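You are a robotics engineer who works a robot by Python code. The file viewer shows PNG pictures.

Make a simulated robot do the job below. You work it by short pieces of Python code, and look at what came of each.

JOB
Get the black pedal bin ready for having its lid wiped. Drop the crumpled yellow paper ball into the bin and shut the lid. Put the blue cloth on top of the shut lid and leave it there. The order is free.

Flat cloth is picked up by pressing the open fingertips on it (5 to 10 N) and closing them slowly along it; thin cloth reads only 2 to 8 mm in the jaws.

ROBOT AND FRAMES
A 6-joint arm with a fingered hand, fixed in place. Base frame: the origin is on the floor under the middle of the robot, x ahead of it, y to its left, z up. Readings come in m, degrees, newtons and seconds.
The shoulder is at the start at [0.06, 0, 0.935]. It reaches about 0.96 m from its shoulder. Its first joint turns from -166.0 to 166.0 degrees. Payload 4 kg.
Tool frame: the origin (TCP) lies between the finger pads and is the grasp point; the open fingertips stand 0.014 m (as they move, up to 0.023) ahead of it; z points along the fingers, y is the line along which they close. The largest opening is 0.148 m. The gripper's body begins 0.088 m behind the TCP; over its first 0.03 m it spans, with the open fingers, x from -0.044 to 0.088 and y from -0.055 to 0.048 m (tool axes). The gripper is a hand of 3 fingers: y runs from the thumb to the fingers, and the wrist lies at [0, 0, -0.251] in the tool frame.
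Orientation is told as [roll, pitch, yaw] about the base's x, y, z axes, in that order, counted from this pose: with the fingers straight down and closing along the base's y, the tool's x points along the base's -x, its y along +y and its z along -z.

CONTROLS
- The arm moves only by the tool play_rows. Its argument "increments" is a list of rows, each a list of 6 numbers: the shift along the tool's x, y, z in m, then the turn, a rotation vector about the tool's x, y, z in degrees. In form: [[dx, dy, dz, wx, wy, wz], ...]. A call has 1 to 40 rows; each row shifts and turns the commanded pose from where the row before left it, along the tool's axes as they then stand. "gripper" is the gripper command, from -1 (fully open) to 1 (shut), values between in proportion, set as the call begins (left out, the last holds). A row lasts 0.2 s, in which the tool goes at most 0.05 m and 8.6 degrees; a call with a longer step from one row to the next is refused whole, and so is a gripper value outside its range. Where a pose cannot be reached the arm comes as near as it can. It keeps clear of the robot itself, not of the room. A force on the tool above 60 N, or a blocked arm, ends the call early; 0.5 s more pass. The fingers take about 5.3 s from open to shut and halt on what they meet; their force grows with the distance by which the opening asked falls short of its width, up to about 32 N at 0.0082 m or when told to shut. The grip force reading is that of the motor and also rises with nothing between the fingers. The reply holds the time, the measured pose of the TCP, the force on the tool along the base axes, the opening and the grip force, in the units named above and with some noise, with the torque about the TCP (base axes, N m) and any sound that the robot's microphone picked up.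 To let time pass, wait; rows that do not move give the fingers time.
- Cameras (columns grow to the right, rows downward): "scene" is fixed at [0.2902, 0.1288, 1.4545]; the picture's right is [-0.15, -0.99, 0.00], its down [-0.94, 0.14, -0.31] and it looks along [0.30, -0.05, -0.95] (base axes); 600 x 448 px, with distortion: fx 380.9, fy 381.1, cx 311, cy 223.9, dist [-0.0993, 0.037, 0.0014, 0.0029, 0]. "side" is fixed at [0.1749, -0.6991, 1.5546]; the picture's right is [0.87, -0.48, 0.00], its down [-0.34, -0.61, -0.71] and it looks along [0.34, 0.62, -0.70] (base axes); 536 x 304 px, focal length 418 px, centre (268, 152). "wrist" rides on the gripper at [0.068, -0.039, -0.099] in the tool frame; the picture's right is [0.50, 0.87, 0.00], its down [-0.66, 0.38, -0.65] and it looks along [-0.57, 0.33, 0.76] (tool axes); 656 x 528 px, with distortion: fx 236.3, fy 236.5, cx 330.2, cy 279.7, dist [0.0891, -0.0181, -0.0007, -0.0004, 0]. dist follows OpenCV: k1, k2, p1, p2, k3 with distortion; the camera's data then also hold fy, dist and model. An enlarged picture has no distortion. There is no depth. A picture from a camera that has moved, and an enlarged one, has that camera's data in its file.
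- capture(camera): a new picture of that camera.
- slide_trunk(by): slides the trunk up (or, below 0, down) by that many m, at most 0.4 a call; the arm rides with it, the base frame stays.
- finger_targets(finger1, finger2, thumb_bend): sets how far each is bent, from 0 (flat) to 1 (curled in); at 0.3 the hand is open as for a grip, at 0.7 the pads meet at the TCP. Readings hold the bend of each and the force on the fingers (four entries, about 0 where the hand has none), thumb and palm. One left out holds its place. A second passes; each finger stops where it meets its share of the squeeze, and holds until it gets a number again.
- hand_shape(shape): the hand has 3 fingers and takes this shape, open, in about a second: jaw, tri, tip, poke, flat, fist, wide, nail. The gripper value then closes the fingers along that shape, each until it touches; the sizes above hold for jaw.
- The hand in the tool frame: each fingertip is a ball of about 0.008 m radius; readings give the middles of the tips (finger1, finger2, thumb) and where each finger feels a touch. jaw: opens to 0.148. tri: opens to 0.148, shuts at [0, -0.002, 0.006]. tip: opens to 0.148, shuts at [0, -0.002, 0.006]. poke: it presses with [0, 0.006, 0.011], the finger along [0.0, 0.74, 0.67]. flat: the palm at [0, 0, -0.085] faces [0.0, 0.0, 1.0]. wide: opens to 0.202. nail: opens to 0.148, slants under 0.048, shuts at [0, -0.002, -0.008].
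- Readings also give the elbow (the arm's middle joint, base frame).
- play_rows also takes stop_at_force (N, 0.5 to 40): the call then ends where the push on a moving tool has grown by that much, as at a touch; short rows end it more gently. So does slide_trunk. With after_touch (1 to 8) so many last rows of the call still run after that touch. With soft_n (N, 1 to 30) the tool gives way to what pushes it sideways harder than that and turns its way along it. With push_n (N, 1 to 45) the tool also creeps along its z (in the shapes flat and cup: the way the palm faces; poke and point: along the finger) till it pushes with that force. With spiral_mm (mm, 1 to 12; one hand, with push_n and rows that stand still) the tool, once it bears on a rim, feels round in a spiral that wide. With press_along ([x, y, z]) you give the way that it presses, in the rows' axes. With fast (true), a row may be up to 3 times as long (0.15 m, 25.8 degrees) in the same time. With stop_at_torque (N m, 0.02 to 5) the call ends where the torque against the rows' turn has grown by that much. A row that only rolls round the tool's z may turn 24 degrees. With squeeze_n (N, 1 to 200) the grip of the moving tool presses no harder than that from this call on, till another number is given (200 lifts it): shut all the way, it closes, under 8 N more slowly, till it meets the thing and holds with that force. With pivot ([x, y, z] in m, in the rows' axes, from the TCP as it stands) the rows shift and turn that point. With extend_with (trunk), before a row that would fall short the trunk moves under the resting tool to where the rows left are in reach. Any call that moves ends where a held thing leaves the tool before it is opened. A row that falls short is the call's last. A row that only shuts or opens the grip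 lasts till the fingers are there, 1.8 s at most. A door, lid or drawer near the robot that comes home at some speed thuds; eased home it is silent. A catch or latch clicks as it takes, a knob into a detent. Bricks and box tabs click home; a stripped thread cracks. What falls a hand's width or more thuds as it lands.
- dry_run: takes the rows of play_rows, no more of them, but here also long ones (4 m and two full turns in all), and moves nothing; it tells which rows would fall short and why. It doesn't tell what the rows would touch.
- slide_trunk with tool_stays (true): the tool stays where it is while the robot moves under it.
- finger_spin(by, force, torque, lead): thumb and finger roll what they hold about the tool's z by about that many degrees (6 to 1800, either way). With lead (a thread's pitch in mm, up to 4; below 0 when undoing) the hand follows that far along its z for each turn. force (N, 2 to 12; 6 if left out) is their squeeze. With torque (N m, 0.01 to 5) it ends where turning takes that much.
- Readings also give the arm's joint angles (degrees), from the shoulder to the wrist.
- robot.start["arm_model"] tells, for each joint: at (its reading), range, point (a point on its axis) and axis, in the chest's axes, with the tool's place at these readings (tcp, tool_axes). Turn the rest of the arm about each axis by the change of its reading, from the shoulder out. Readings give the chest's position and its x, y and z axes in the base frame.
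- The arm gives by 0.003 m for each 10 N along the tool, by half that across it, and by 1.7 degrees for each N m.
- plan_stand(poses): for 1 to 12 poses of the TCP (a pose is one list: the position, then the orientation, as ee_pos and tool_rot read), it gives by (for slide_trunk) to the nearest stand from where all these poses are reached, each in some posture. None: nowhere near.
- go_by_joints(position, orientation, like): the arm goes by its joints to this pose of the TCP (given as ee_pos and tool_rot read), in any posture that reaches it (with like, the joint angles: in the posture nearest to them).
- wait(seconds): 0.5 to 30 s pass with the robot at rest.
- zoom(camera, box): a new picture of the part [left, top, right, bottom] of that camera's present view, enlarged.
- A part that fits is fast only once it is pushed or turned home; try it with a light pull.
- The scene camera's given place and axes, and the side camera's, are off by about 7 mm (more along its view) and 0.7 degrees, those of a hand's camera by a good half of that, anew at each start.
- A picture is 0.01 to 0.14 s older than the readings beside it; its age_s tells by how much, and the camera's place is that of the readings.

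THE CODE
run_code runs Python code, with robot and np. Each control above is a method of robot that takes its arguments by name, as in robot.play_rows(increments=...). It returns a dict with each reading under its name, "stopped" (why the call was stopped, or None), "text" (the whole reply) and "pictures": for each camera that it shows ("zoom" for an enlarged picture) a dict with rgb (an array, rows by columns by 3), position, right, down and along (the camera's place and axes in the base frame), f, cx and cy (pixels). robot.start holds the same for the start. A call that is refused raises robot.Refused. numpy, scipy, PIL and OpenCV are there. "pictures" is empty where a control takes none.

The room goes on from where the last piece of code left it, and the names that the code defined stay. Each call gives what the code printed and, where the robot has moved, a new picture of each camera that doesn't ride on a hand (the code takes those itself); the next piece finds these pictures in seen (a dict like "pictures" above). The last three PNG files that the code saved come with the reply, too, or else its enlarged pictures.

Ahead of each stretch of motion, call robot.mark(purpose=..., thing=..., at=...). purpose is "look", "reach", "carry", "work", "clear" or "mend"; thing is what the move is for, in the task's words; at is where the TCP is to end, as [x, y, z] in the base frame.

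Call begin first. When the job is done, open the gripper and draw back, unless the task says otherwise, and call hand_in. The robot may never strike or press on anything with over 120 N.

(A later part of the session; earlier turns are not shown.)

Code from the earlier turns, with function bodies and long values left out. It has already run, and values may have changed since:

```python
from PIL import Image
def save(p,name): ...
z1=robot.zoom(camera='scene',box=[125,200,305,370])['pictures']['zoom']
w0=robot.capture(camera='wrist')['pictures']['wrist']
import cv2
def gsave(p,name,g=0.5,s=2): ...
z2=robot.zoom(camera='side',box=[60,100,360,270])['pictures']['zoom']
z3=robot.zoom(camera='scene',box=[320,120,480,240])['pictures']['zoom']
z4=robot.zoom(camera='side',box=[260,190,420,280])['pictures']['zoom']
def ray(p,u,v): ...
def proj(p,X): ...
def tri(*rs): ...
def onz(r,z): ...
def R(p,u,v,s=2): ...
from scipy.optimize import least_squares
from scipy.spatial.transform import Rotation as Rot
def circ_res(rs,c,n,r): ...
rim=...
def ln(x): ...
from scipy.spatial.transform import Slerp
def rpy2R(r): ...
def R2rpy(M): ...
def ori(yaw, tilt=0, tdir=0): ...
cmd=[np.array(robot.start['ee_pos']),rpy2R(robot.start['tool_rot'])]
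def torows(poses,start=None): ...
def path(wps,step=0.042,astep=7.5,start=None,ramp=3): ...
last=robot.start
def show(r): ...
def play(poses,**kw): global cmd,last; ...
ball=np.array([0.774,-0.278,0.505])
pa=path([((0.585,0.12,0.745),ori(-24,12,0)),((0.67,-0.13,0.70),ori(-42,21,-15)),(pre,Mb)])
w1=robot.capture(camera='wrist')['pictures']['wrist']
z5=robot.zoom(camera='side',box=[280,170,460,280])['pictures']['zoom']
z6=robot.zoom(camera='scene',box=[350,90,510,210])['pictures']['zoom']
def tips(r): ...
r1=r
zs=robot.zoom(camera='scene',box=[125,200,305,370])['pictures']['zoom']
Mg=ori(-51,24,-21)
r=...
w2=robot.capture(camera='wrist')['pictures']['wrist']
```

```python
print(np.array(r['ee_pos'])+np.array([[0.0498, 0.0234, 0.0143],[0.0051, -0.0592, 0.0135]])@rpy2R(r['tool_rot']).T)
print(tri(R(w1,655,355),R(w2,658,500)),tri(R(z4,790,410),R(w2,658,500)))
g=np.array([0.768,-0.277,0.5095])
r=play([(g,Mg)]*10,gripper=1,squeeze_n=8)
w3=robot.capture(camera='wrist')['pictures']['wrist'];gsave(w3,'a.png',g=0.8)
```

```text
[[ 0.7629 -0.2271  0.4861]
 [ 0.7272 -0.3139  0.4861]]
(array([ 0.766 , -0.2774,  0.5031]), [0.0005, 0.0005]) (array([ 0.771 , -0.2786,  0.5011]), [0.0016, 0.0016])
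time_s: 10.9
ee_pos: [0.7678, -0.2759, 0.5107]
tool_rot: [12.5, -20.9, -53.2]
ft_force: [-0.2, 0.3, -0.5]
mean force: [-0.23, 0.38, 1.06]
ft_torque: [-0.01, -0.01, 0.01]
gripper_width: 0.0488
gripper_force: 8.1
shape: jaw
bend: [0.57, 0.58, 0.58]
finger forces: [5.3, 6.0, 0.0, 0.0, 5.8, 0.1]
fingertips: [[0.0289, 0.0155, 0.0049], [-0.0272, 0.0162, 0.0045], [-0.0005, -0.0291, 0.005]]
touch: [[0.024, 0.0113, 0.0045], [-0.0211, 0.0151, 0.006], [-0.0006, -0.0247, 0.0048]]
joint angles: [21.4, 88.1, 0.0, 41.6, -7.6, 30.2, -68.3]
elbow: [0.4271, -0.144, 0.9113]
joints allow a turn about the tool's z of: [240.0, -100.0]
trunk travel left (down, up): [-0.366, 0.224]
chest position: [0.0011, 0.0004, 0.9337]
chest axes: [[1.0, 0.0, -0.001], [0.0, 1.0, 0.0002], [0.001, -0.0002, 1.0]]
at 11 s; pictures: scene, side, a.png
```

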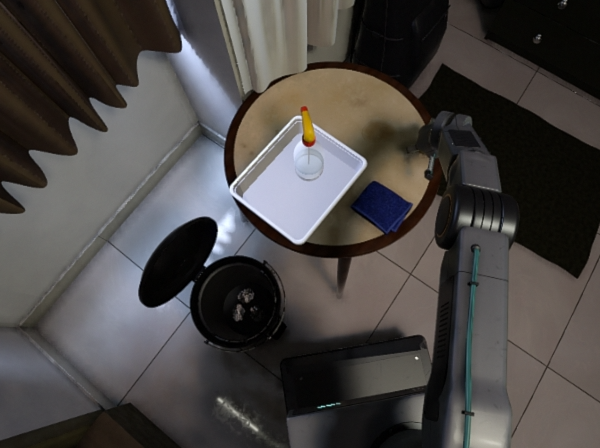

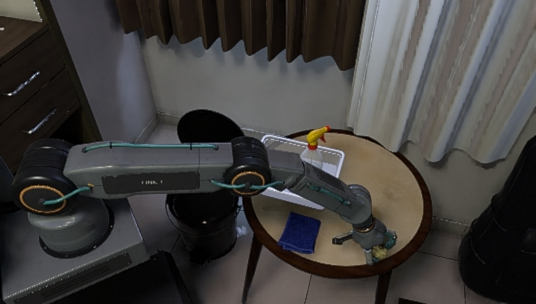

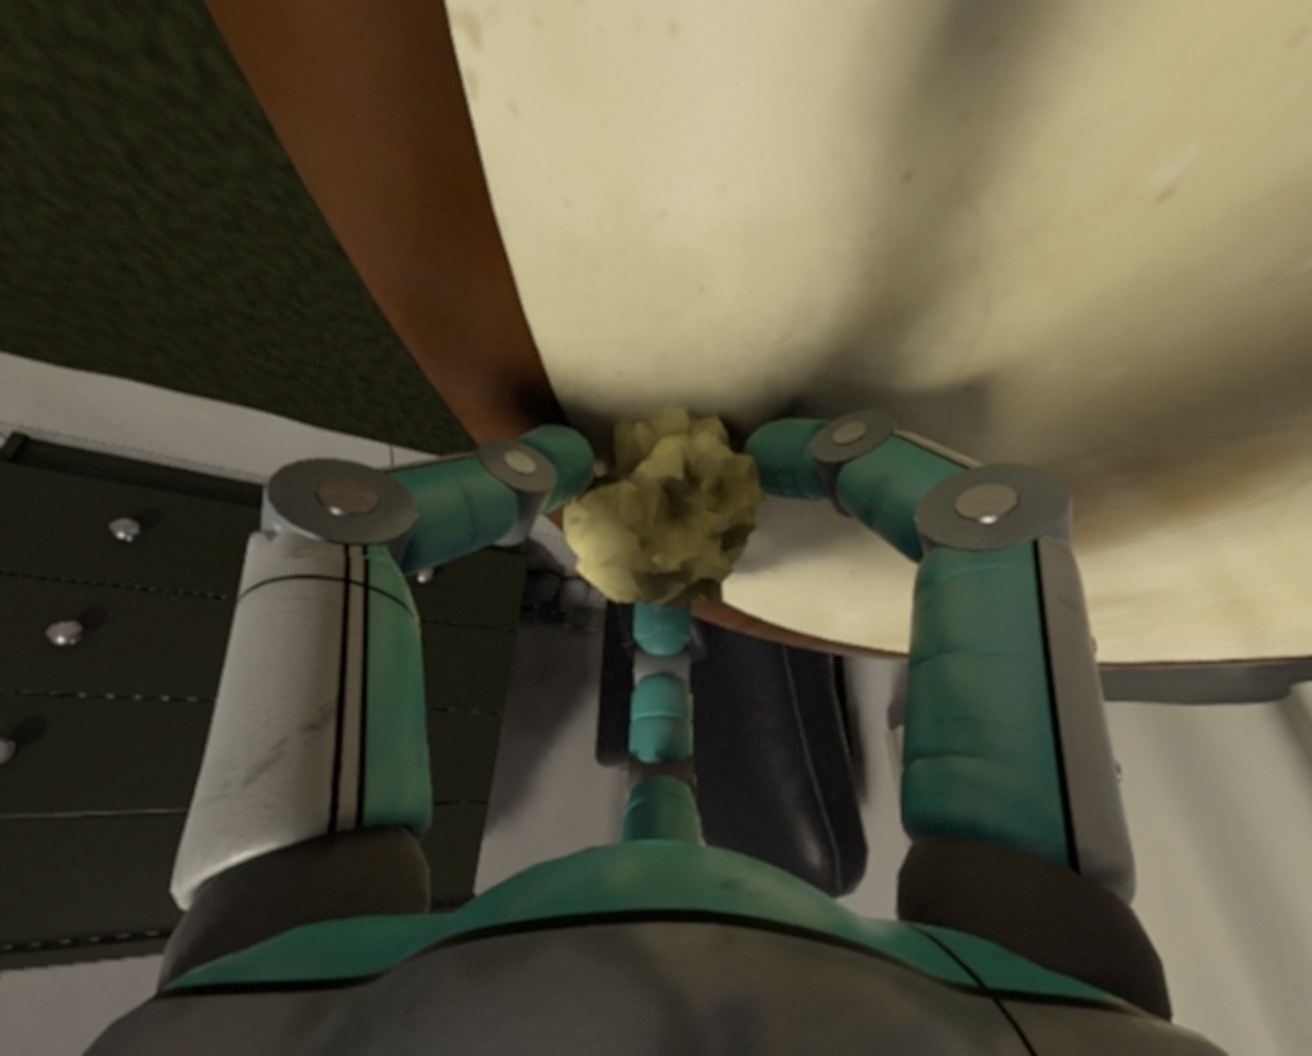

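```python
pa=path([((0.74,-0.258,0.59),ori(-51,22,-21)),((0.58,-0.03,0.645),ori(-48,10,-10)),((0.46,0.19,0.605),ori(-46,2,20)),((0.44,0.30,0.46),ori(-44)),((0.442,0.324,0.335),ori(-44))])
d=robot.dry_run(increments=torows(pa))['text'];print(len(pa),d)
if d.startswith('every row'):
    robot.mark(purpose='carry',thing='crumpled yellow paper ball',at=[0.442,0.324,0.335])
    r=play(pa)
    w4=robot.capture(camera='wrist')['pictures']['wrist'];gsave(w4,'a.png',g=0.55)
    z7=robot.zoom(camera='side',box=[60,100,360,270])['pictures']['zoom'];gsave(z7,'b.png',s=2.5)
```

```text
26 every row is in reach
fingertips at the last pose, as now bent (base frame): [[0.433, 0.355, 0.332], [0.473, 0.316, 0.332], [0.423, 0.303, 0.332]]
time_s: 16.8
ee_pos: [0.442, 0.3255, 0.3362]
tool_rot: [0.0, 0.0, -44.0]
ft_force: [-0.9, -0.9, -0.4]
ft_torque: [0.0, 0.0, 0.03]
gripper_width: 0.0478
gripper_force: 8.1
shape: jaw
bend: [0.58, 0.58, 0.58]
finger forces: [3.7, 5.4, 0.0, 0.0, 5.2, 0.0]
fingertips: [[0.0268, 0.0152, 0.0051], [-0.0261, 0.0147, 0.0047], [-0.0005, -0.0291, 0.005]]
touch: [[0.0224, 0.0113, 0.0037], [-0.0207, 0.0135, 0.0052], [0.0008, -0.0231, 0.0046]]
joint angles: [-40.4, 92.3, 0.0, 74.0, -3.7, 15.6, -9.7]
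elbow: [0.3578, 0.2511, 0.8835]
joints allow a turn about the tool's z of: [180.0, -160.0]
trunk travel left (down, up): [-0.366, 0.224]
chest position: [-0.0002, 0.0013, 0.9354]
chest axes: [[1.0, 0.0, -0.0005], [0.0, 1.0, -0.0013], [0.0005, 0.0013, 1.0]]
at 17 s; pictures: scene, side, a.png, b.png
```

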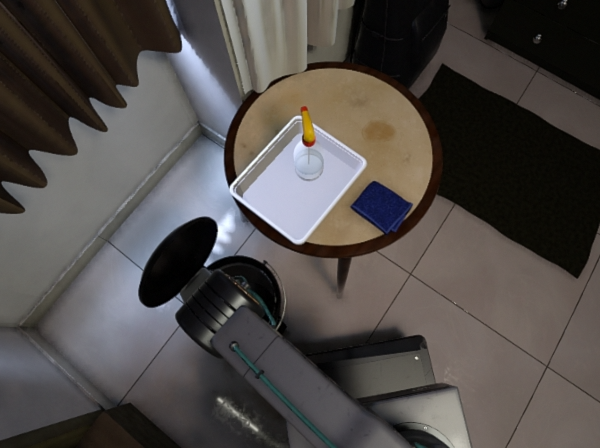

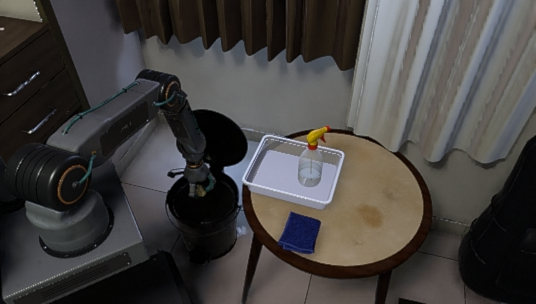

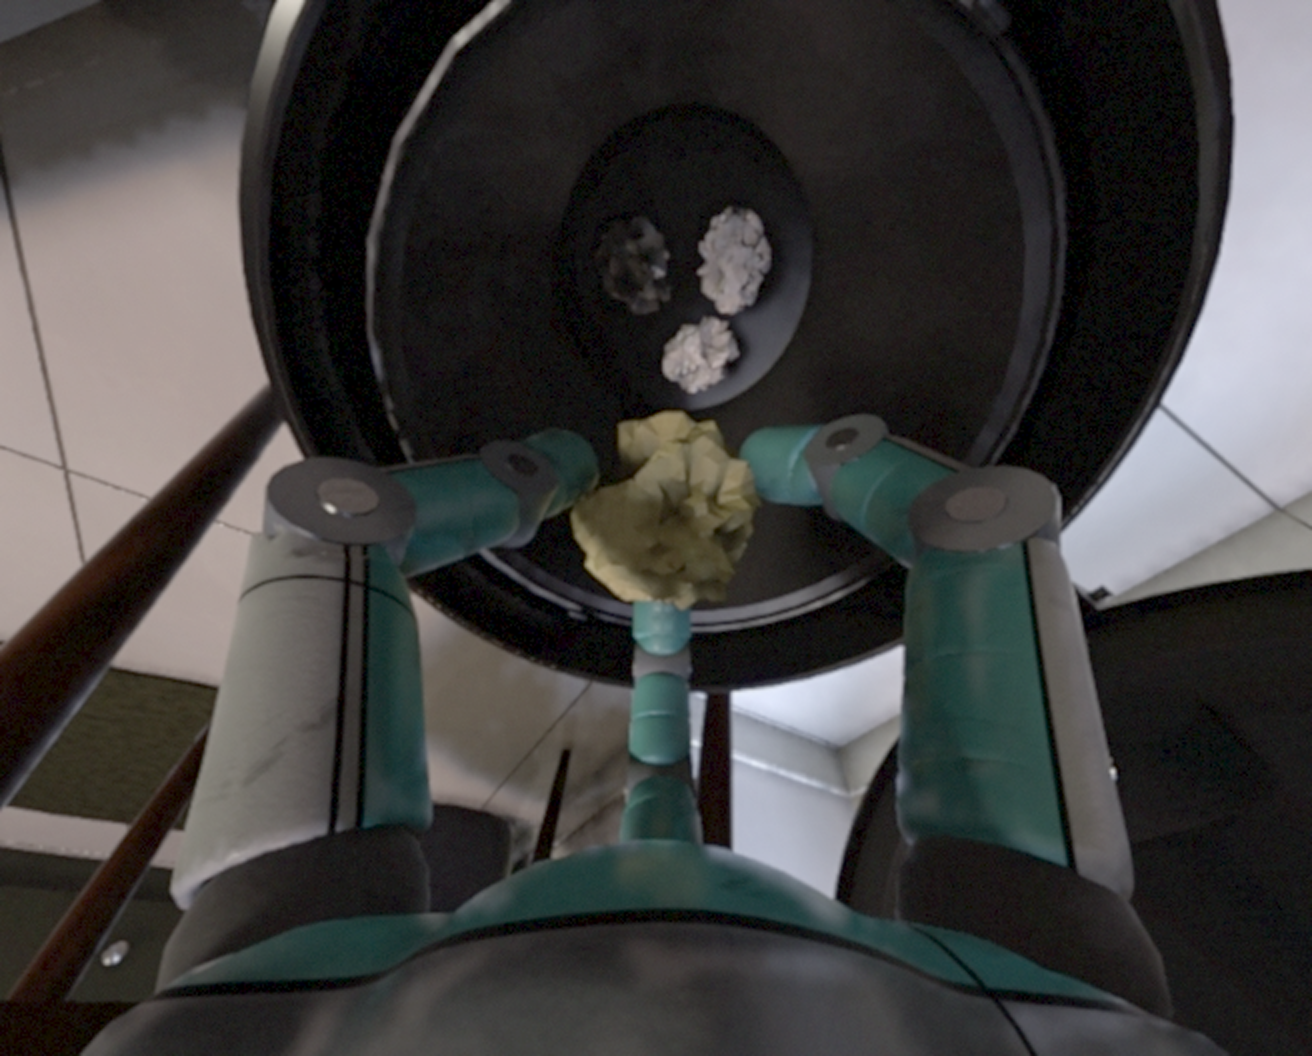

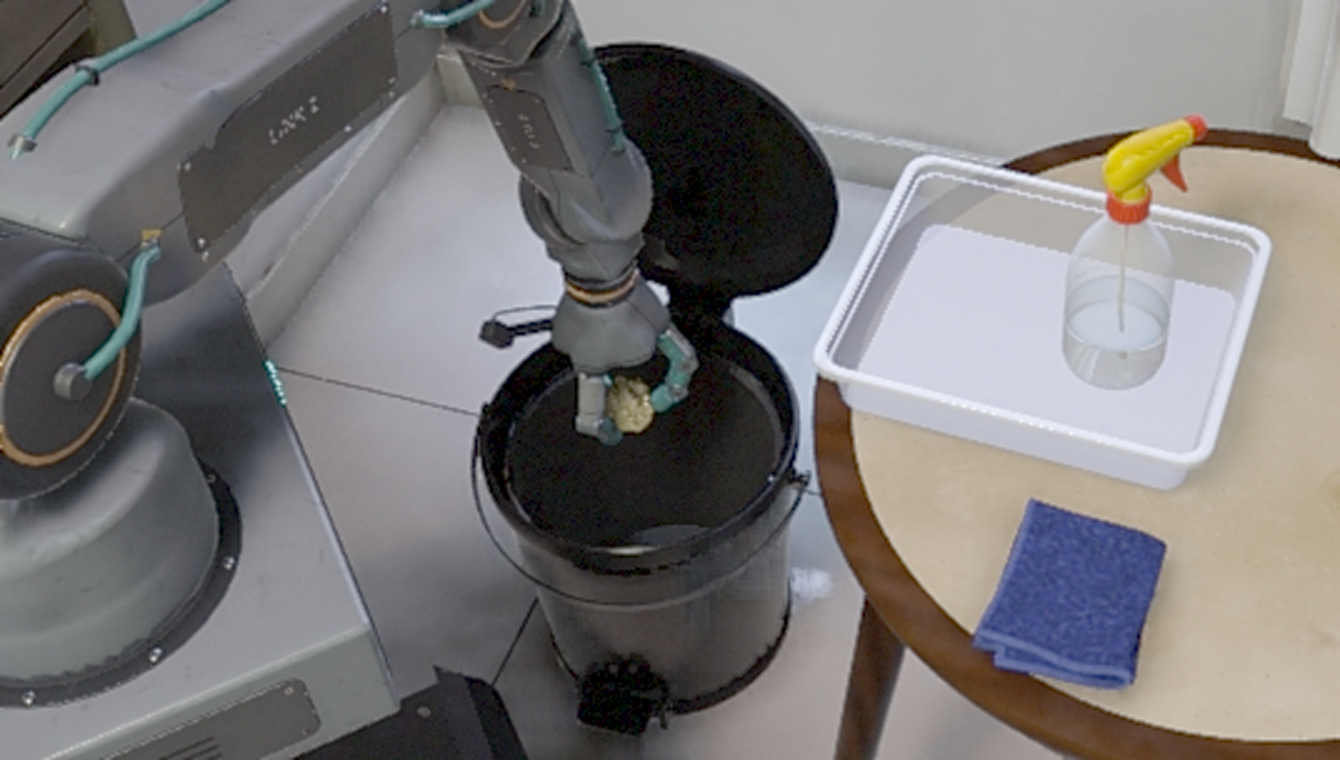

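```python
robot.mark(purpose='clear',thing='crumpled yellow paper ball',at=[0.442,0.324,0.335])
r=play([tuple(cmd)],gripper=-0.25)
w5=robot.capture(camera='wrist')['pictures']['wrist'];gsave(w5,'a.png',g=0.5)
rim2=rim+[R(w4,*q) for q in [(265,30),(240,200),(268,380),(310,470),(450,622),(560,672),(740,688),(880,652),(1100,490),(1180,365),(1232,170),(1220,30)]]
s=least_squares(lambda x:circ_res(rim2,x[:3],np.array([0,0,1.]),x[3]),[.456,.34,.28,.14],diff_step=1e-3);print('rim',s.x,s.fun)
print('hinge end L',tri(R(z1,503,420),R(w4,1100,597),R(w0,578,298)))
print('hinge end R',tri(R(z1,563,345),R(z2,730,316,2.5),R(w0,525,315)))
# thumb joint places in tool frame
wt=dict(w0);wt.update(position=np.array([0.068,-0.039,-0.099]),right=np.array([0.5,0.866,0]),down=np.array([-0.6553,0.3785,-0.6535]),along=np.array([-0.566,0.3268,0.757]))
for nm,pts in {'0.3':[(255,488),(288,355)],'0.45':[(240,486),(424,418)],'0.58':[(347,496),(520,462)]}.items():
    o=[]
    for q in pts:
        a,d=R(wt,*q);o.append(a+d*(0.0095-a[0])/d[0])
    print(nm,o)
z8=robot.zoom(camera='scene',box=[130,210,230,310])['pictures']['zoom'];gsave(z8,'b.png',g=0.45)
```

```text
time_s: 17.9
ee_pos: [0.4419, 0.3253, 0.3362]
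tool_rot: [0.0, 0.0, -44.0]
ft_force: [-0.5, 0.8, 0.6]
mean force: [-0.39, -0.14, -0.25]
ft_torque: [-0.01, -0.04, 0.0]
gripper_width: 0.0916
gripper_force: 0.0
shape: jaw
bend: [0.45, 0.45, 0.45]
finger forces: [0.0, 0.1, 0.1, 0.1, 0.0, 0.0]
fingertips: [[0.0455, 0.0276, 0.006], [-0.0472, 0.0271, 0.0066], [-0.0007, -0.0543, 0.0057]]
joint angles: [-40.4, 92.3, 0.0, 74.1, -3.6, 15.6, -9.7]
elbow: [0.3578, 0.2511, 0.8835]
joints allow a turn about the tool's z of: [180.0, -160.0]
trunk travel left (down, up): [-0.366, 0.224]
chest position: [-0.0002, 0.0013, 0.9354]
chest axes: [[1.0, 0.0, -0.0005], [0.0, 1.0, -0.0013], [0.0005, 0.0013, 1.0]]
heard: thud
rim [0.4548 0.3378 0.2812 0.1398] [ 0.0015  0.0009  0.0016  0.0003 -0.0029 -0.0034 -0.0011  0.0012  0.0033
  0.0018  0.0002  0.0011  0.0009 -0.0064 -0.0031 -0.0023  0.0034  0.0025
  0.0034  0.005   0.0039  0.003  -0.0004 -0.0074 -0.002  -0.0033 -0.0069
 -0.0063 -0.0025 -0.002   0.0029  0.001   0.0006  0.0009  0.0008  0.0021
  0.0013  0.0008  0.0014  0.0027  0.0026  0.0021  0.0014]
hinge end L (array([0.5219, 0.4592, 0.3111]), [0.0058, 0.0023, 0.0047])
hinge end R (array([0.5753, 0.4211, 0.2811]), [0.0041, 0.0086, 0.0061])
0.3 [array([ 0.0095, -0.0678, -0.0424]), array([ 0.0095, -0.0804, -0.0097])]
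0.45 [array([ 0.0095, -0.0691, -0.043 ]), array([ 0.0095, -0.0585, -0.0094])]
0.58 [array([ 0.0095, -0.0593, -0.0375]), array([ 0.0095, -0.0396, -0.0091])]
at 18 s; pictures: scene, side, a.png, b.png
```

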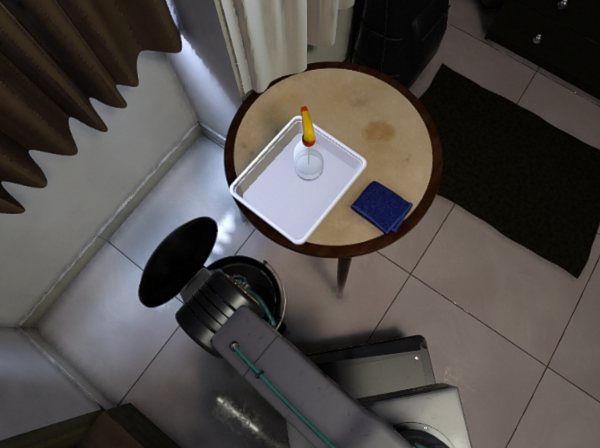

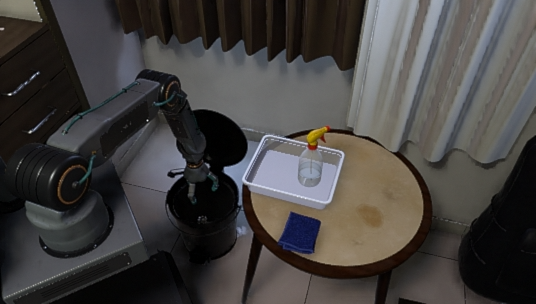

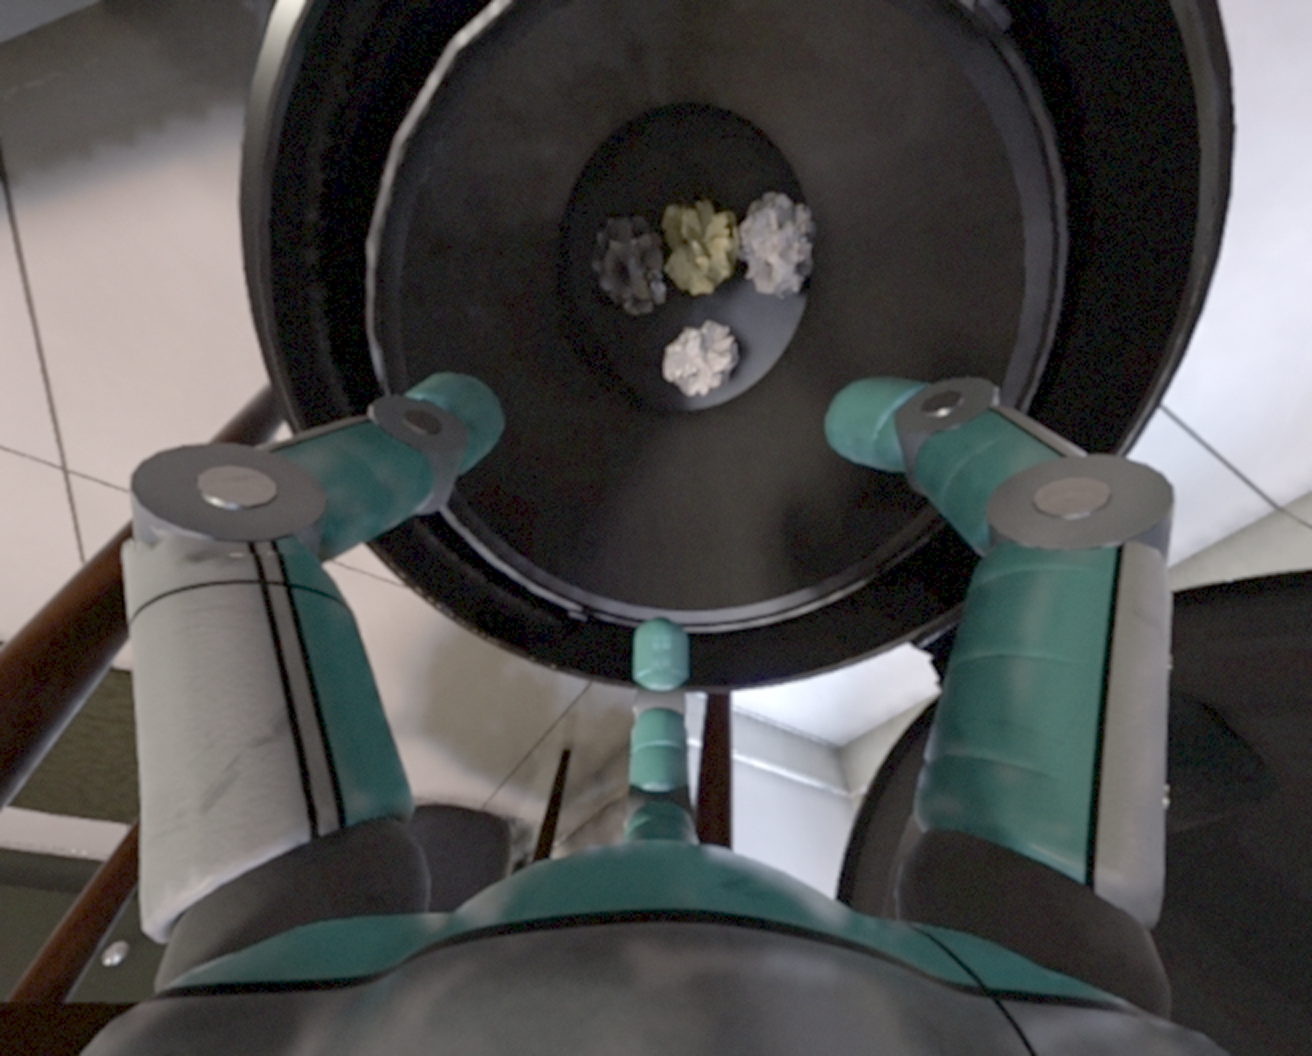

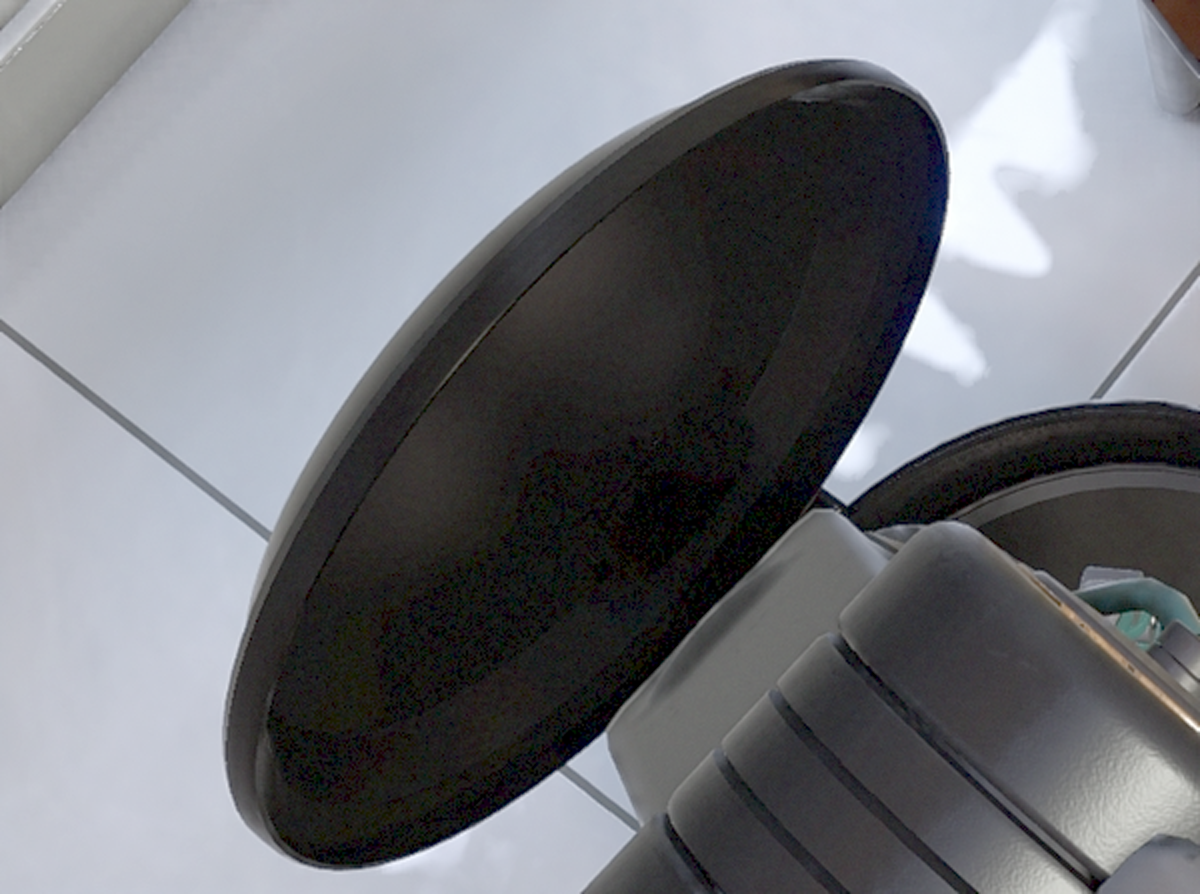

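```python
lid2=[R(z8,*q) for q in [(270,720),(300,605),(380,470),(490,328),(620,205),(790,100),(880,85),(935,130),(945,210),(905,350),(820,490),(600,735),(470,830),(350,868),(280,830)]]+[R(z2,*q,2.5) for q in [(525,130),(555,78),(630,51),(720,73),(795,130),(835,210),(810,270),(750,295),(650,280),(560,205)]]+[R(w0,*q) for q in [(686,318),(660,296),(590,302),(450,350),(360,405),(420,462),(520,440),(620,388)]]+[R(w5,*q) for q in [(1200,588),(1300,573),(930,705),(870,785),(838,890)]]
s2=least_squares(lambda x:circ_res(lid2,x[:3],ln(x),x[3]),[.555,.44,.45,.14,.8,-.04],diff_step=1e-3);print('lid',s2.x,np.degrees(s2.x[4:]),s2.fun)
s2b=least_squares(lambda x:circ_res(lid2[15:],x[:3],ln(x),x[3]),[.555,.44,.45,.14,.8,-.04],diff_step=1e-3);print('lid no scene',s2b.x,np.degrees(s2b.x[4:]),s2b.fun)
sb=least_squares(lambda x:circ_res(rim2[13:],x[:3],np.array([0,0,1.]),x[3]),[.456,.34,.28,.14],diff_step=1e-3);print('rim no scene',sb.x,sb.fun)
print('white ball',tri(R(z1,773,492),R(w0,523,165),R(w4,700,353)),tri(R(w0,523,165),R(w4,700,353)),[onz(q,.04) for q in (R(z1,773,492),R(w0,523,165),R(w4,700,353))])
print('hinge R',tri(R(z1,560,340),R(w5,918,645)),tri(R(z2,728,316,2.5),R(w5,918,645)))
```

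```text
lid [ 0.5526  0.4384  0.4516  0.141   0.8025 -0.0104] [45.9778 -0.5975] [ 0.0003  0.0011 -0.0003 -0.0004 -0.0009 -0.0012 -0.0019 -0.0042 -0.0028
 -0.0004 -0.0005  0.002   0.005   0.0068  0.0041 -0.0034 -0.0051  0.0005
  0.0015  0.0016  0.0047  0.0011 -0.0024 -0.0038 -0.0104  0.0019  0.0014
  0.0013  0.0023  0.0012 -0.0024  0.0013  0.0007 -0.0005 -0.0006  0.0007
  0.0021  0.0028]
lid no scene [ 0.5551  0.4365  0.4518  0.1409  0.7927 -0.0096] [45.4211 -0.5515] [ 0.0001 -0.0033  0.0005  0.0008  0.0002  0.0022 -0.0014 -0.0033 -0.0025
 -0.0072  0.0047  0.0042  0.0026  0.0016 -0.0006 -0.0027  0.001   0.0004
  0.0012  0.0015  0.0004  0.0008  0.0007]
rim no scene [0.4556 0.3371 0.2813 0.1396] [-0.0052 -0.0022 -0.0018  0.0036  0.0023  0.0027  0.0044  0.0036  0.0031
  0.0002 -0.0064 -0.0024 -0.0039 -0.0075 -0.0065 -0.0019 -0.0009  0.0041
  0.0015  0.0009  0.0009  0.0006  0.0016  0.0008  0.0005  0.0012  0.003
  0.0032  0.003   0.0024]
white ball (array([0.4956, 0.3418, 0.0393]), [0.004, 0.0032, 0.0022]) (array([0.4904, 0.3431, 0.0528]), [0.0006, 0.0006]) [array([0.4996, 0.3415, 0.04  ]), array([0.4927, 0.3404, 0.04  ]), array([0.4941, 0.3435, 0.04  ])]
hinge R (array([0.5756, 0.4222, 0.2841]), [0.0028, 0.0028]) (array([0.5826, 0.4223, 0.2798]), [0.0009, 0.0009])
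at 18 s; pictures: none, as the robot has not moved
```

```python
C=np.array([0.455,0.338,0]);es=np.array([np.cos(np.radians(46)),np.sin(np.radians(46)),0]);ez=np.array([0,0,1.])
def SZ(s,z): return C+s*es+z*ez
H=SZ(0.1525,0.2995)
def lidpt(th,r_,n_):
    t=np.radians(th);return H+r_*(-np.cos(t)*es+np.sin(t)*ez)+n_*(np.sin(t)*es+np.cos(t)*ez)
def hp(th,r_,n_,tau,dy=0,rho=0.054):
    M=ori(-44+dy,tau,46+dy);return (lidpt(th,r_,n_)-M@np.array([0,-rho,0.006]),M)
M8=ori(-44,8,46)
app=path([(SZ(0.005,0.50),ori(-44,3,46)),(SZ(0.065,0.625),ori(-44,6,46)),(SZ(0.12,0.64),M8),(SZ(0.165,0.625),M8)],step=0.038)
keys=[hp(90,0.256,-0.039,8),hp(80,0.257,-0.039,14),hp(70,0.26,-0.035,20),hp(55,0.266,-0.025,30,2),hp(40,0.27,-0.022,39,7),hp(25,0.273,-0.026,46,13),hp(8,0.278,-0.035,50,20),hp(8,0.315,-0.035,50,20)]
for k in keys: print(k[0],k[0]-0.251*k[1][:,2])
d=robot.dry_run(increments=torows(app+keys))['text'];print(len(app),d)
if d.startswith('every row'):
    robot.mark(purpose='reach',thing='lid of the black pedal bin',at=[float(x) for x in keys[0][0]])
    r=play(app)
    w6=robot.capture(camera='wrist')['pictures']['wrist'];gsave(w6,'a.png',g=0.55)
```

```text
[0.5704 0.4575 0.569 ] [0.5461 0.4324 0.8175]
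[0.5386 0.4246 0.5647] [0.4965 0.3809 0.8083]
[0.5101 0.3951 0.556 ] [0.4505 0.3333 0.7918]
[0.47   0.3557 0.5353] [0.386  0.2625 0.7526]
[0.4304 0.3192 0.4948] [0.3354 0.1931 0.6899]
[0.3985 0.2903 0.4343] [0.3055 0.1355 0.6087]
[0.3786 0.2737 0.3488] [0.3004 0.098  0.5101]
[0.3531 0.2473 0.3539] [0.2749 0.0717 0.5152]
14 would fall short: row 17, 18, 19, 20, 21, 22 (row 17: the arm can't take that pose from this posture; short by 0.005 m and 1.0 degrees; another posture of the arm reaches the last pose; with extend_with the robot looks for a place from which the rows are in reach)
fingertips at the last pose, as now bent (base frame): [[0.321, 0.286, 0.372], [0.406, 0.248, 0.372], [0.341, 0.219, 0.31]]
at 18 s; pictures: scene, side
```

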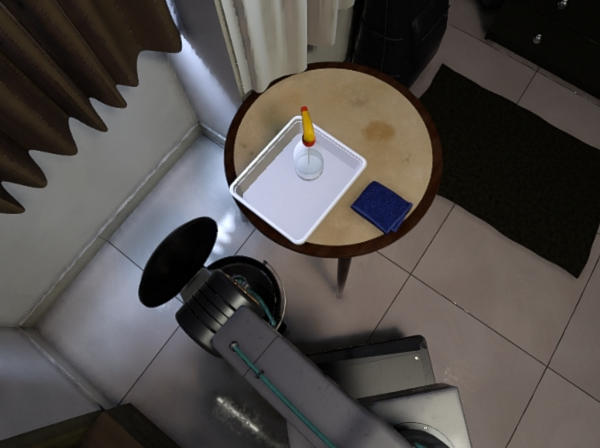

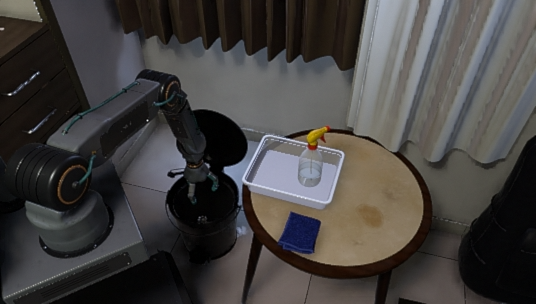

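```python
am=robot.start['arm_model'];CH=np.array([0,0.001,0.9354-0.003])
def fk(q):
    T=np.eye(3);t=np.zeros(3);pts=[]
    for i in range(7):
        if i==2: continue
        a=np.array(am['axis'][i]);p=np.array(am['point'][i]);pts.append(T@p+t+CH)
        Q=Rot.from_rotvec(a/np.linalg.norm(a)*np.radians(q[i]-am['at'][i])).as_matrix()
        t=t+T@(p-Q@p);T=T@Q
    return T@np.array(am['tcp'])+t+CH,T@np.array(am['tool_axes']).T,pts
def ik(p,M,q0):
    q0=np.array(q0,float)
    def f(q):
        a,N,_=fk(q);return np.r_[a-p,0.3*Rot.from_matrix(N@M.T).as_rotvec(),1e-6*(q-q0)]
    s=least_squares(f,q0,method='lm');return s.x,np.linalg.norm(s.fun[:6])
print(fk(last['joint angles'])[0],last['ee_pos'],fk(r1['joint angles'])[0],r1['ee_pos'])
def trace(poses,q=None,every=2):
    q=last['joint angles'] if q is None else q
    for i,(p,M) in enumerate(poses):
        q,e=ik(p,M,q)
        if i%every==0 or i==len(poses)-1: print(i,p.round(3),q.round(0),round(e,4),'wrist',fk(q)[2][4].round(3))
    return q
q=trace(app+[keys[0]],every=5)
trace(path(keys[1:],step=0.02,astep=4,start=keys[0]),q);
```

```text
[0.441  0.3252 0.3353] [0.4419, 0.3253, 0.3362] [ 0.7412 -0.2641  0.5961] [0.7427, -0.2648, 0.5976]
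0 [0.442 0.324 0.345] [-40.  91.   0.  76.  -4.  15.  -9.] 0.0 wrist [0.442 0.323 0.596]
5 [0.459 0.342 0.504] [-40.  69.   0.  93.  -3.  18. -11.] 0.0 wrist [0.45  0.332 0.754]
10 [0.529 0.414 0.639] [-41.  60.   0.  78.  -9.  39. -16.] 0.0 wrist [0.506 0.391 0.887]
14 [0.57  0.458 0.569] [-42.  76.   0.  54. -12.  48. -18.] 0.0 wrist [0.546 0.432 0.817]
0 [0.567 0.453 0.569] [-42.  75.   0.  58. -11.  45. -17.] 0.0 wrist [0.54  0.426 0.817]
2 [0.547 0.433 0.566] [-41.  69.   0.  73.  -5.  29. -14.] 0.0 wrist [0.51  0.395 0.811]
4 [0.52  0.406 0.56 ] [-41.  65.   0.  90.  10.   9. -19.] 0.0 wrist [0.467 0.351 0.798]
6 [0.494 0.379 0.549] [-40.  64.   0. 103. -12. -13.  11.] 0.0 wrist [0.425 0.305 0.778]
8 [0.468 0.354 0.534] [-39.  66.   0. 114.  -1. -34.   9.] 0.0 wrist [0.384 0.259 0.75 ]
10 [0.444 0.332 0.512] [-37.  70.   0. 119.   2. -53.  11.] 0.0 wrist [0.353 0.218 0.716]
12 [0.424 0.313 0.485] [-34.  77.   0. 122.   4. -69.  11.] 0.0 wrist [0.329 0.182 0.676]
14 [0.406 0.297 0.454] [-31.  85.   0. 121.   3. -80.  11.] 0.0 wrist [0.312 0.151 0.634]
16 [0.395 0.287 0.418] [-28.  92.   0. 116.   0. -85.   9.] 0.0 wrist [0.304 0.129 0.59 ]
18 [0.389 0.282 0.38 ] [-26.  98.   0. 110.  -4. -85.   7.] 0.0 wrist [0.303 0.117 0.547]
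20 [0.376 0.271 0.349] [-22. 104.   0. 104.  -9. -86.   5.] 0.0 wrist [0.298 0.096 0.51 ]
22 [0.357 0.251 0.352] [-19. 105.   0. 108.  -9. -89.   2.] 0.0 wrist [0.279 0.076 0.513]
23 [0.353 0.247 0.354] [-18. 105.   0. 109.  -9. -90.   2.] 0.0 wrist [0.275 0.072 0.515]
at 18 s; pictures: none, as the robot has not moved
```

```python
arc=path(keys[1:],step=0.02,astep=4,start=keys[0])
print(robot.dry_run(increments=torows([app[5],app[10],keys[0]]+arc))['text'])
# joint-space version through the straight wrist
q0=trace(app+[keys[0]],every=50)
q55,_=ik(*keys[3],[-39,66,0,114,-1,-34,9])
jp=[]
for u in np.linspace(0,1,10)[1:]:
    a,N,_=fk(q0+(q55-q0)*u);N=Rot.from_matrix(N).as_matrix();jp.append((a,N))
    tt=a+N@np.array([0,-0.054,0.006])-H
    print(a,R2rpy(N).round(1),np.linalg.norm([tt@es,tt[2]]).round(3))
arc2=path(keys[4:],step=0.02,astep=4,start=keys[3])
print(robot.dry_run(increments=torows([app[5],app[10],keys[0]]+jp+arc2))['text'])
```

```text
would fall short: row 9, 10, 11, 12, 13, 14, 15, 16, 17, 18, 19, 20, 21, 22, 23, 24, 25, 26, 27 (row 9: the arm can't take that pose from this posture; short by 0.007 m and 1.0 degrees; another posture of the arm reaches the last pose; with extend_with the robot looks for a place from which the rows are in reach)
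fingertips at the last pose, as now bent (base frame): [[0.321, 0.286, 0.372], [0.406, 0.248, 0.372], [0.342, 0.22, 0.31]]
0 [0.442 0.324 0.345] [-40.  91.   0.  76.  -4.  15.  -9.] 0.0 wrist [0.442 0.323 0.596]
14 [0.57  0.458 0.569] [-42.  76.   0.  54. -12.  48. -18.] 0.0 wrist [0.546 0.432 0.817]
[0.569  0.4464 0.5553] [ 10.3  -1.1 -43.9] 0.245
[0.565  0.4352 0.5438] [ 12.6  -1.9 -43.7] 0.234
[0.5584 0.4238 0.5346] [ 15.   -2.4 -43.6] 0.226
[0.5493 0.4124 0.5278] [ 17.5  -2.7 -43.4] 0.223
[0.5377 0.4009 0.5237] [ 20.   -2.7 -43.3] 0.223
[0.5239 0.3895 0.5223] [ 22.5  -2.4 -43. ] 0.228
[0.5079 0.3781 0.5236] [ 25.   -1.8 -42.8] 0.237
[0.4899 0.3668 0.528 ] [ 27.5  -1.  -42.4] 0.25
[0.47   0.3557 0.5353] [ 30.  -0. -42.] 0.267
every row is in reach
fingertips at the last pose, as now bent (base frame): [[0.321, 0.286, 0.372], [0.406, 0.248, 0.372], [0.342, 0.22, 0.31]]
at 18 s; pictures: scene, side
```

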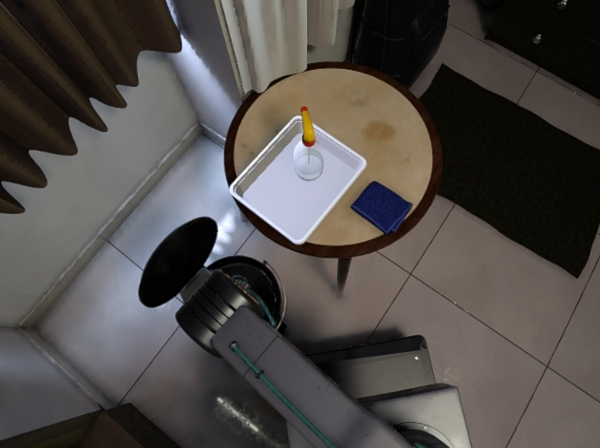

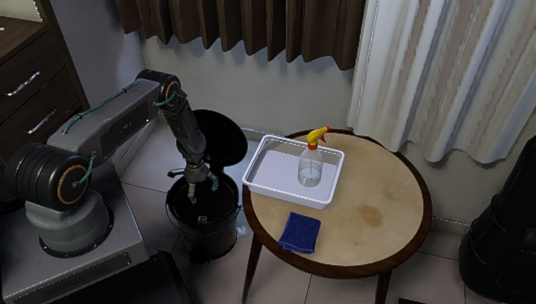

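```python
def ik5(p,M,q0,j5):
    q0=np.array(q0,float)
    def f(q):
        a,N,_=fk(q);return np.r_[a-p,0.03*Rot.from_matrix(N@M.T).as_rotvec(),0.01*(q[4]-j5),1e-7*(q-q0)]
    s=least_squares(f,q0,method='lm');a,N,_=fk(s.x)
    return s.x,(p,Rot.from_matrix(N).as_matrix())
def smooth5(poses,q,j5=-5,band=32):
    out=[]
    for p,M in poses:
        qq,po=ik5(p,M,q,j5)
        w=np.clip((band+15-abs(qq[5]))/15,0,1)
        N=Slerp([0,1],Rot.from_matrix([M,po[1]]))(w).as_matrix()
        out.append((p,N));q=qq
    return out
arcs=smooth5(arc,q0)
print([round(float(np.degrees(Rot.from_matrix(a[1]@b[1].T).magnitude())),1) for a,b in zip(arc,arcs)])
trace(arcs[:11],q0,1)
for e in (0,-0.4,0.4):
    E=Rot.from_rotvec(es*np.radians(e)).as_matrix()
    print(e,robot.dry_run(increments=torows([app[5],app[10],keys[0]]+[(p,E@M) for p,M in arcs]))['text'][:260])
```

```text
[1.1, 1.1, 0.0, 1.2, 1.7, 1.6, 1.0, 0.1, 1.3, 0.8, 0.0, 0.0, 0.0, 0.0, 0.0, 0.0, 0.0, 0.0, 0.0, 0.0, 0.0, 0.0, 0.0, 0.0]
0 [0.567 0.453 0.569] [-41.  74.   0.  59.  -9.  44. -18.] 0.0 wrist [0.541 0.422 0.816]
1 [0.559 0.445 0.568] [-41.  72.   0.  65.  -6.  37. -17.] 0.0 wrist [0.53  0.409 0.814]
2 [0.547 0.433 0.566] [-41.  69.   0.  73.  -5.  29. -14.] 0.0 wrist [0.51  0.395 0.811]
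3 [0.534 0.42  0.564] [-42.  67.   0.  82.  -5.  19.  -9.] 0.0 wrist [0.486 0.377 0.806]
4 [0.52  0.406 0.56 ] [-42.  65.   0.  90.  -5.   8.  -4.] 0.0 wrist [0.462 0.356 0.798]
5 [0.507 0.392 0.555] [-41.  64.   0.  97.  -5.  -2.   1.] 0.0 wrist [0.441 0.333 0.789]
6 [0.494 0.379 0.549] [-40.  64.   0. 103.  -5. -13.   6.] 0.0 wrist [0.421 0.307 0.778]
7 [0.481 0.366 0.542] [-39.  64.   0. 109.  -5. -23.   9.] 0.0 wrist [0.404 0.282 0.765]
8 [0.468 0.354 0.534] [-38.  66.   0. 113.  -5. -33.  11.] 0.0 wrist [0.389 0.257 0.751]
9 [0.456 0.343 0.524] [-37.  68.   0. 117.  -1. -43.  11.] 0.0 wrist [0.371 0.237 0.735]
10 [0.444 0.332 0.512] [-37.  70.   0. 119.   2. -53.  11.] 0.0 wrist [0.353 0.218 0.716]
0 every row is in reach
fingertips at the last pose, as now bent (base frame): [[0.321, 0.286, 0.372], [0.406, 0.248, 0.372], [0.342, 0.22, 0.31]]
-0.4 every row is in reach
fingertips at the last pose, as now bent (base frame): [[0.321, 0.286, 0.372], [0.406, 0.248, 0.372], [0.342, 0.219, 0.31]]
0.4 every row is in reach
fingertips at the last pose, as now bent (base frame): [[0.321, 0.286, 0.372], [0.406, 0.248, 0.372], [0.342, 0.22, 0.31]]
at 18 s; pictures: scene, side
```

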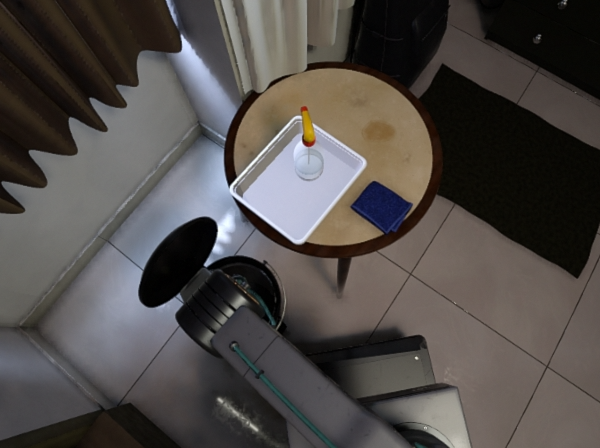

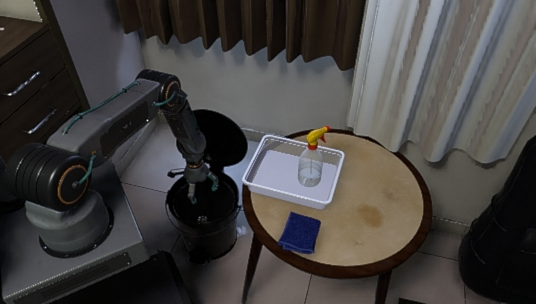

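```python
robot.mark(purpose='reach',thing='lid of the black pedal bin',at=[float(x) for x in keys[0][0]])
r=play(app)
w6=robot.capture(camera='wrist')['pictures']['wrist']
el=np.cross(ez,es)
def lidcirc(th,n_=-0.0115,rad=0.141):
    return np.array([lidpt(th,0.1525+rad*np.cos(a),n_)+el*rad*np.sin(a) for a in np.linspace(0,2*np.pi,72)])
def overlay(p,name,sets,g=0.55,s=2):
    a=((np.asarray(p['rgb'])/255.)**g*255).astype(np.uint8);a=cv2.resize(a,None,fx=s,fy=s,interpolation=cv2.INTER_CUBIC)
    for P,col in zip(sets,[(255,0,0),(0,255,0),(0,128,255),(255,255,0)]):
        for u,v in (proj(p,P)+.5)*s-.5:
            if abs(u)<5000 and abs(v)<5000: cv2.circle(a,(int(u),int(v)),2,col,-1)
    Image.fromarray(a).save(name)
overlay(w6,'a.png',[lidcirc(90)])
```

```text
time_s: 21.8
ee_pos: [0.572, 0.4558, 0.6272]
tool_rot: [7.7, 0.0, -44.1]
ft_force: [0.2, -0.3, 0.0]
ft_torque: [0.02, 0.03, -0.04]
gripper_width: 0.092
gripper_force: 0.1
shape: jaw
bend: [0.45, 0.45, 0.45]
finger forces: [0.0, 0.0, 0.0, 0.0, 0.0, 0.0]
fingertips: [[0.0455, 0.0276, 0.006], [-0.0472, 0.0271, 0.0066], [-0.0007, -0.0543, 0.0057]]
joint angles: [-41.5, 69.5, 0.0, 58.1, -12.9, 52.0, -18.7]
elbow: [0.3445, 0.2511, 1.0382]
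joints allow a turn about the tool's z of: [190.0, -150.0]
trunk travel left (down, up): [-0.366, 0.224]
chest position: [-0.0001, 0.0014, 0.9354]
chest axes: [[1.0, 0.0, -0.0007], [0.0, 1.0, -0.0014], [0.0007, 0.0014, 1.0]]
at 22 s; pictures: scene, side, a.png
```

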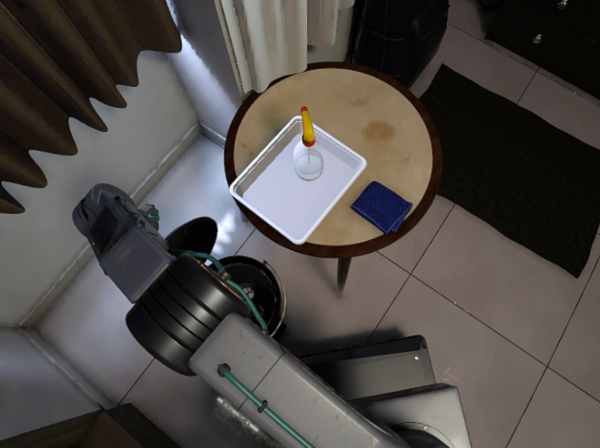

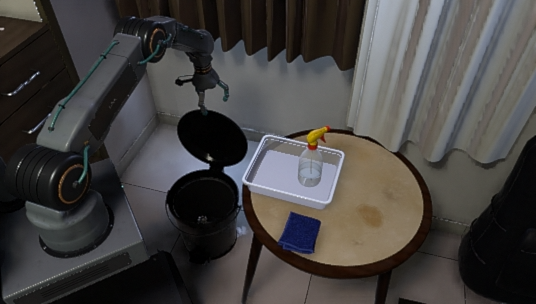

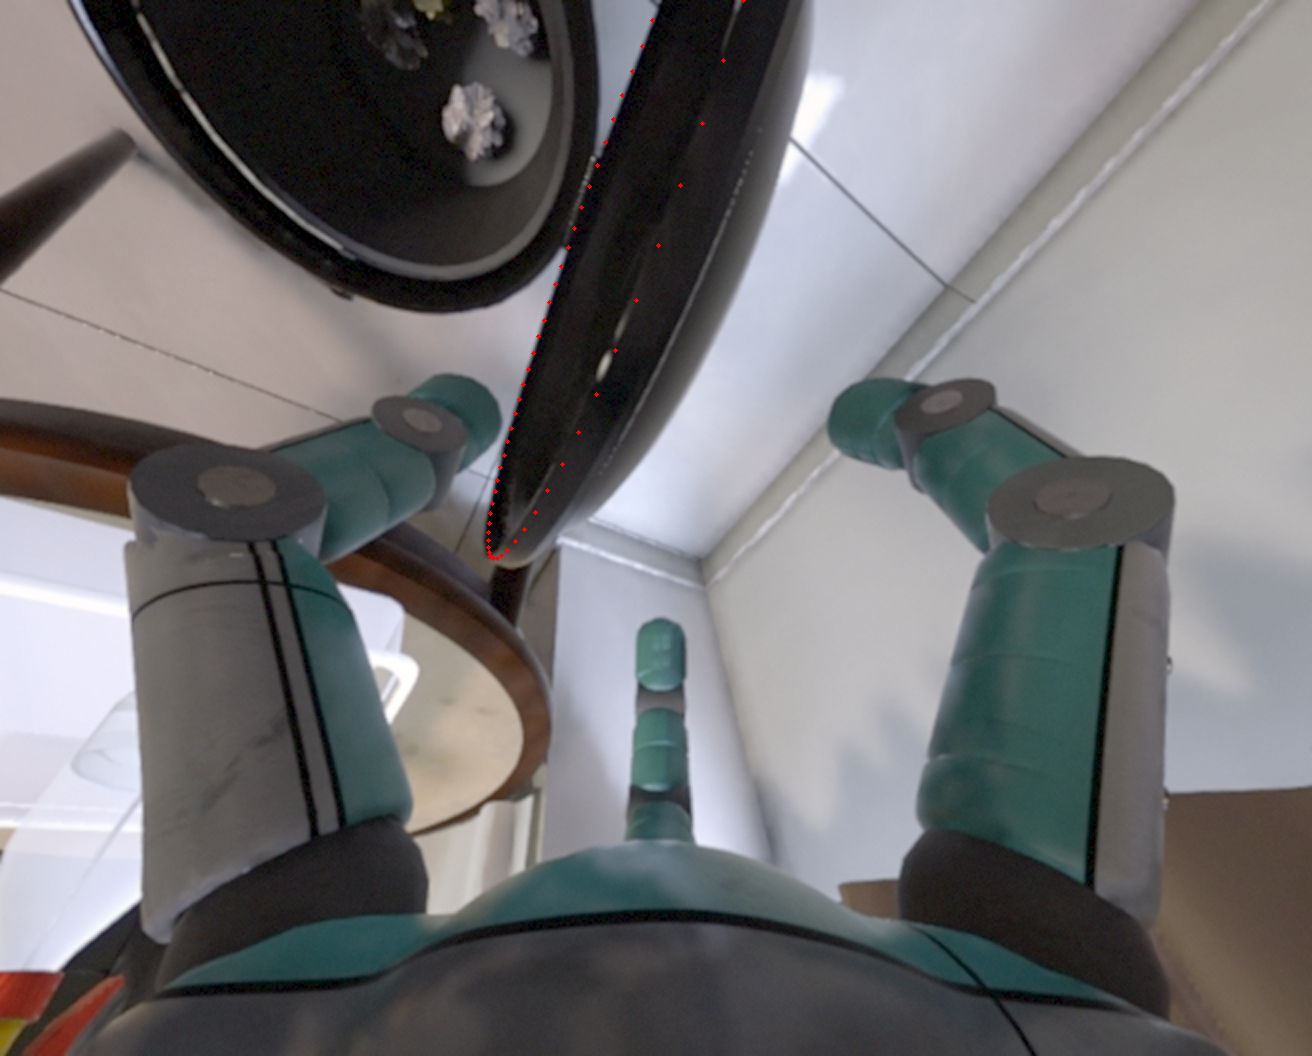

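```python
q=last['joint angles']
k1=ik5(*keys[1],q,-5)[1]
p1=path([keys[0]],step=0.022,ramp=1)
p2=path([k1],step=0.01,astep=2,start=keys[0],ramp=2)
robot.mark(purpose='work',thing='lid of the black pedal bin',at=[float(x) for x in keys[6][0]])
r=play(p1+p2)
w7=robot.capture(camera='wrist')['pictures']['wrist']
overlay(w7,'a.png',[lidcirc(84),lidcirc(77)])
z7=robot.zoom(camera='side',box=[60,70,360,270])['pictures']['zoom'];overlay(z7,'b.png',[lidcirc(84),lidcirc(77)],s=2.5)
```

```text
time_s: 25.3
ee_pos: [0.5387, 0.4251, 0.5645]
tool_rot: [13.5, -0.7, -44.2]
ft_force: [0.7, 1.2, 0.6]
ft_torque: [0.0, 0.01, 0.0]
gripper_width: 0.0922
gripper_force: 0.0
shape: jaw
bend: [0.45, 0.45, 0.45]
finger forces: [0.1, 0.0, 0.0, 0.1, 0.1, 0.0]
fingertips: [[0.0471, 0.0266, 0.0059], [-0.0472, 0.0271, 0.0066], [-0.0007, -0.0543, 0.0057]]
joint angles: [-41.3, 67.5, 0.0, 79.0, -4.5, 22.9, -11.5]
elbow: [0.3428, 0.2513, 1.051]
joints allow a turn about the tool's z of: [180.0, -160.0]
trunk travel left (down, up): [-0.366, 0.224]
chest position: [-0.0002, 0.0013, 0.9354]
chest axes: [[1.0, 0.0, -0.0006], [0.0, 1.0, -0.0013], [0.0006, 0.0013, 1.0]]
at 25 s; pictures: scene, side, a.png, b.png
```

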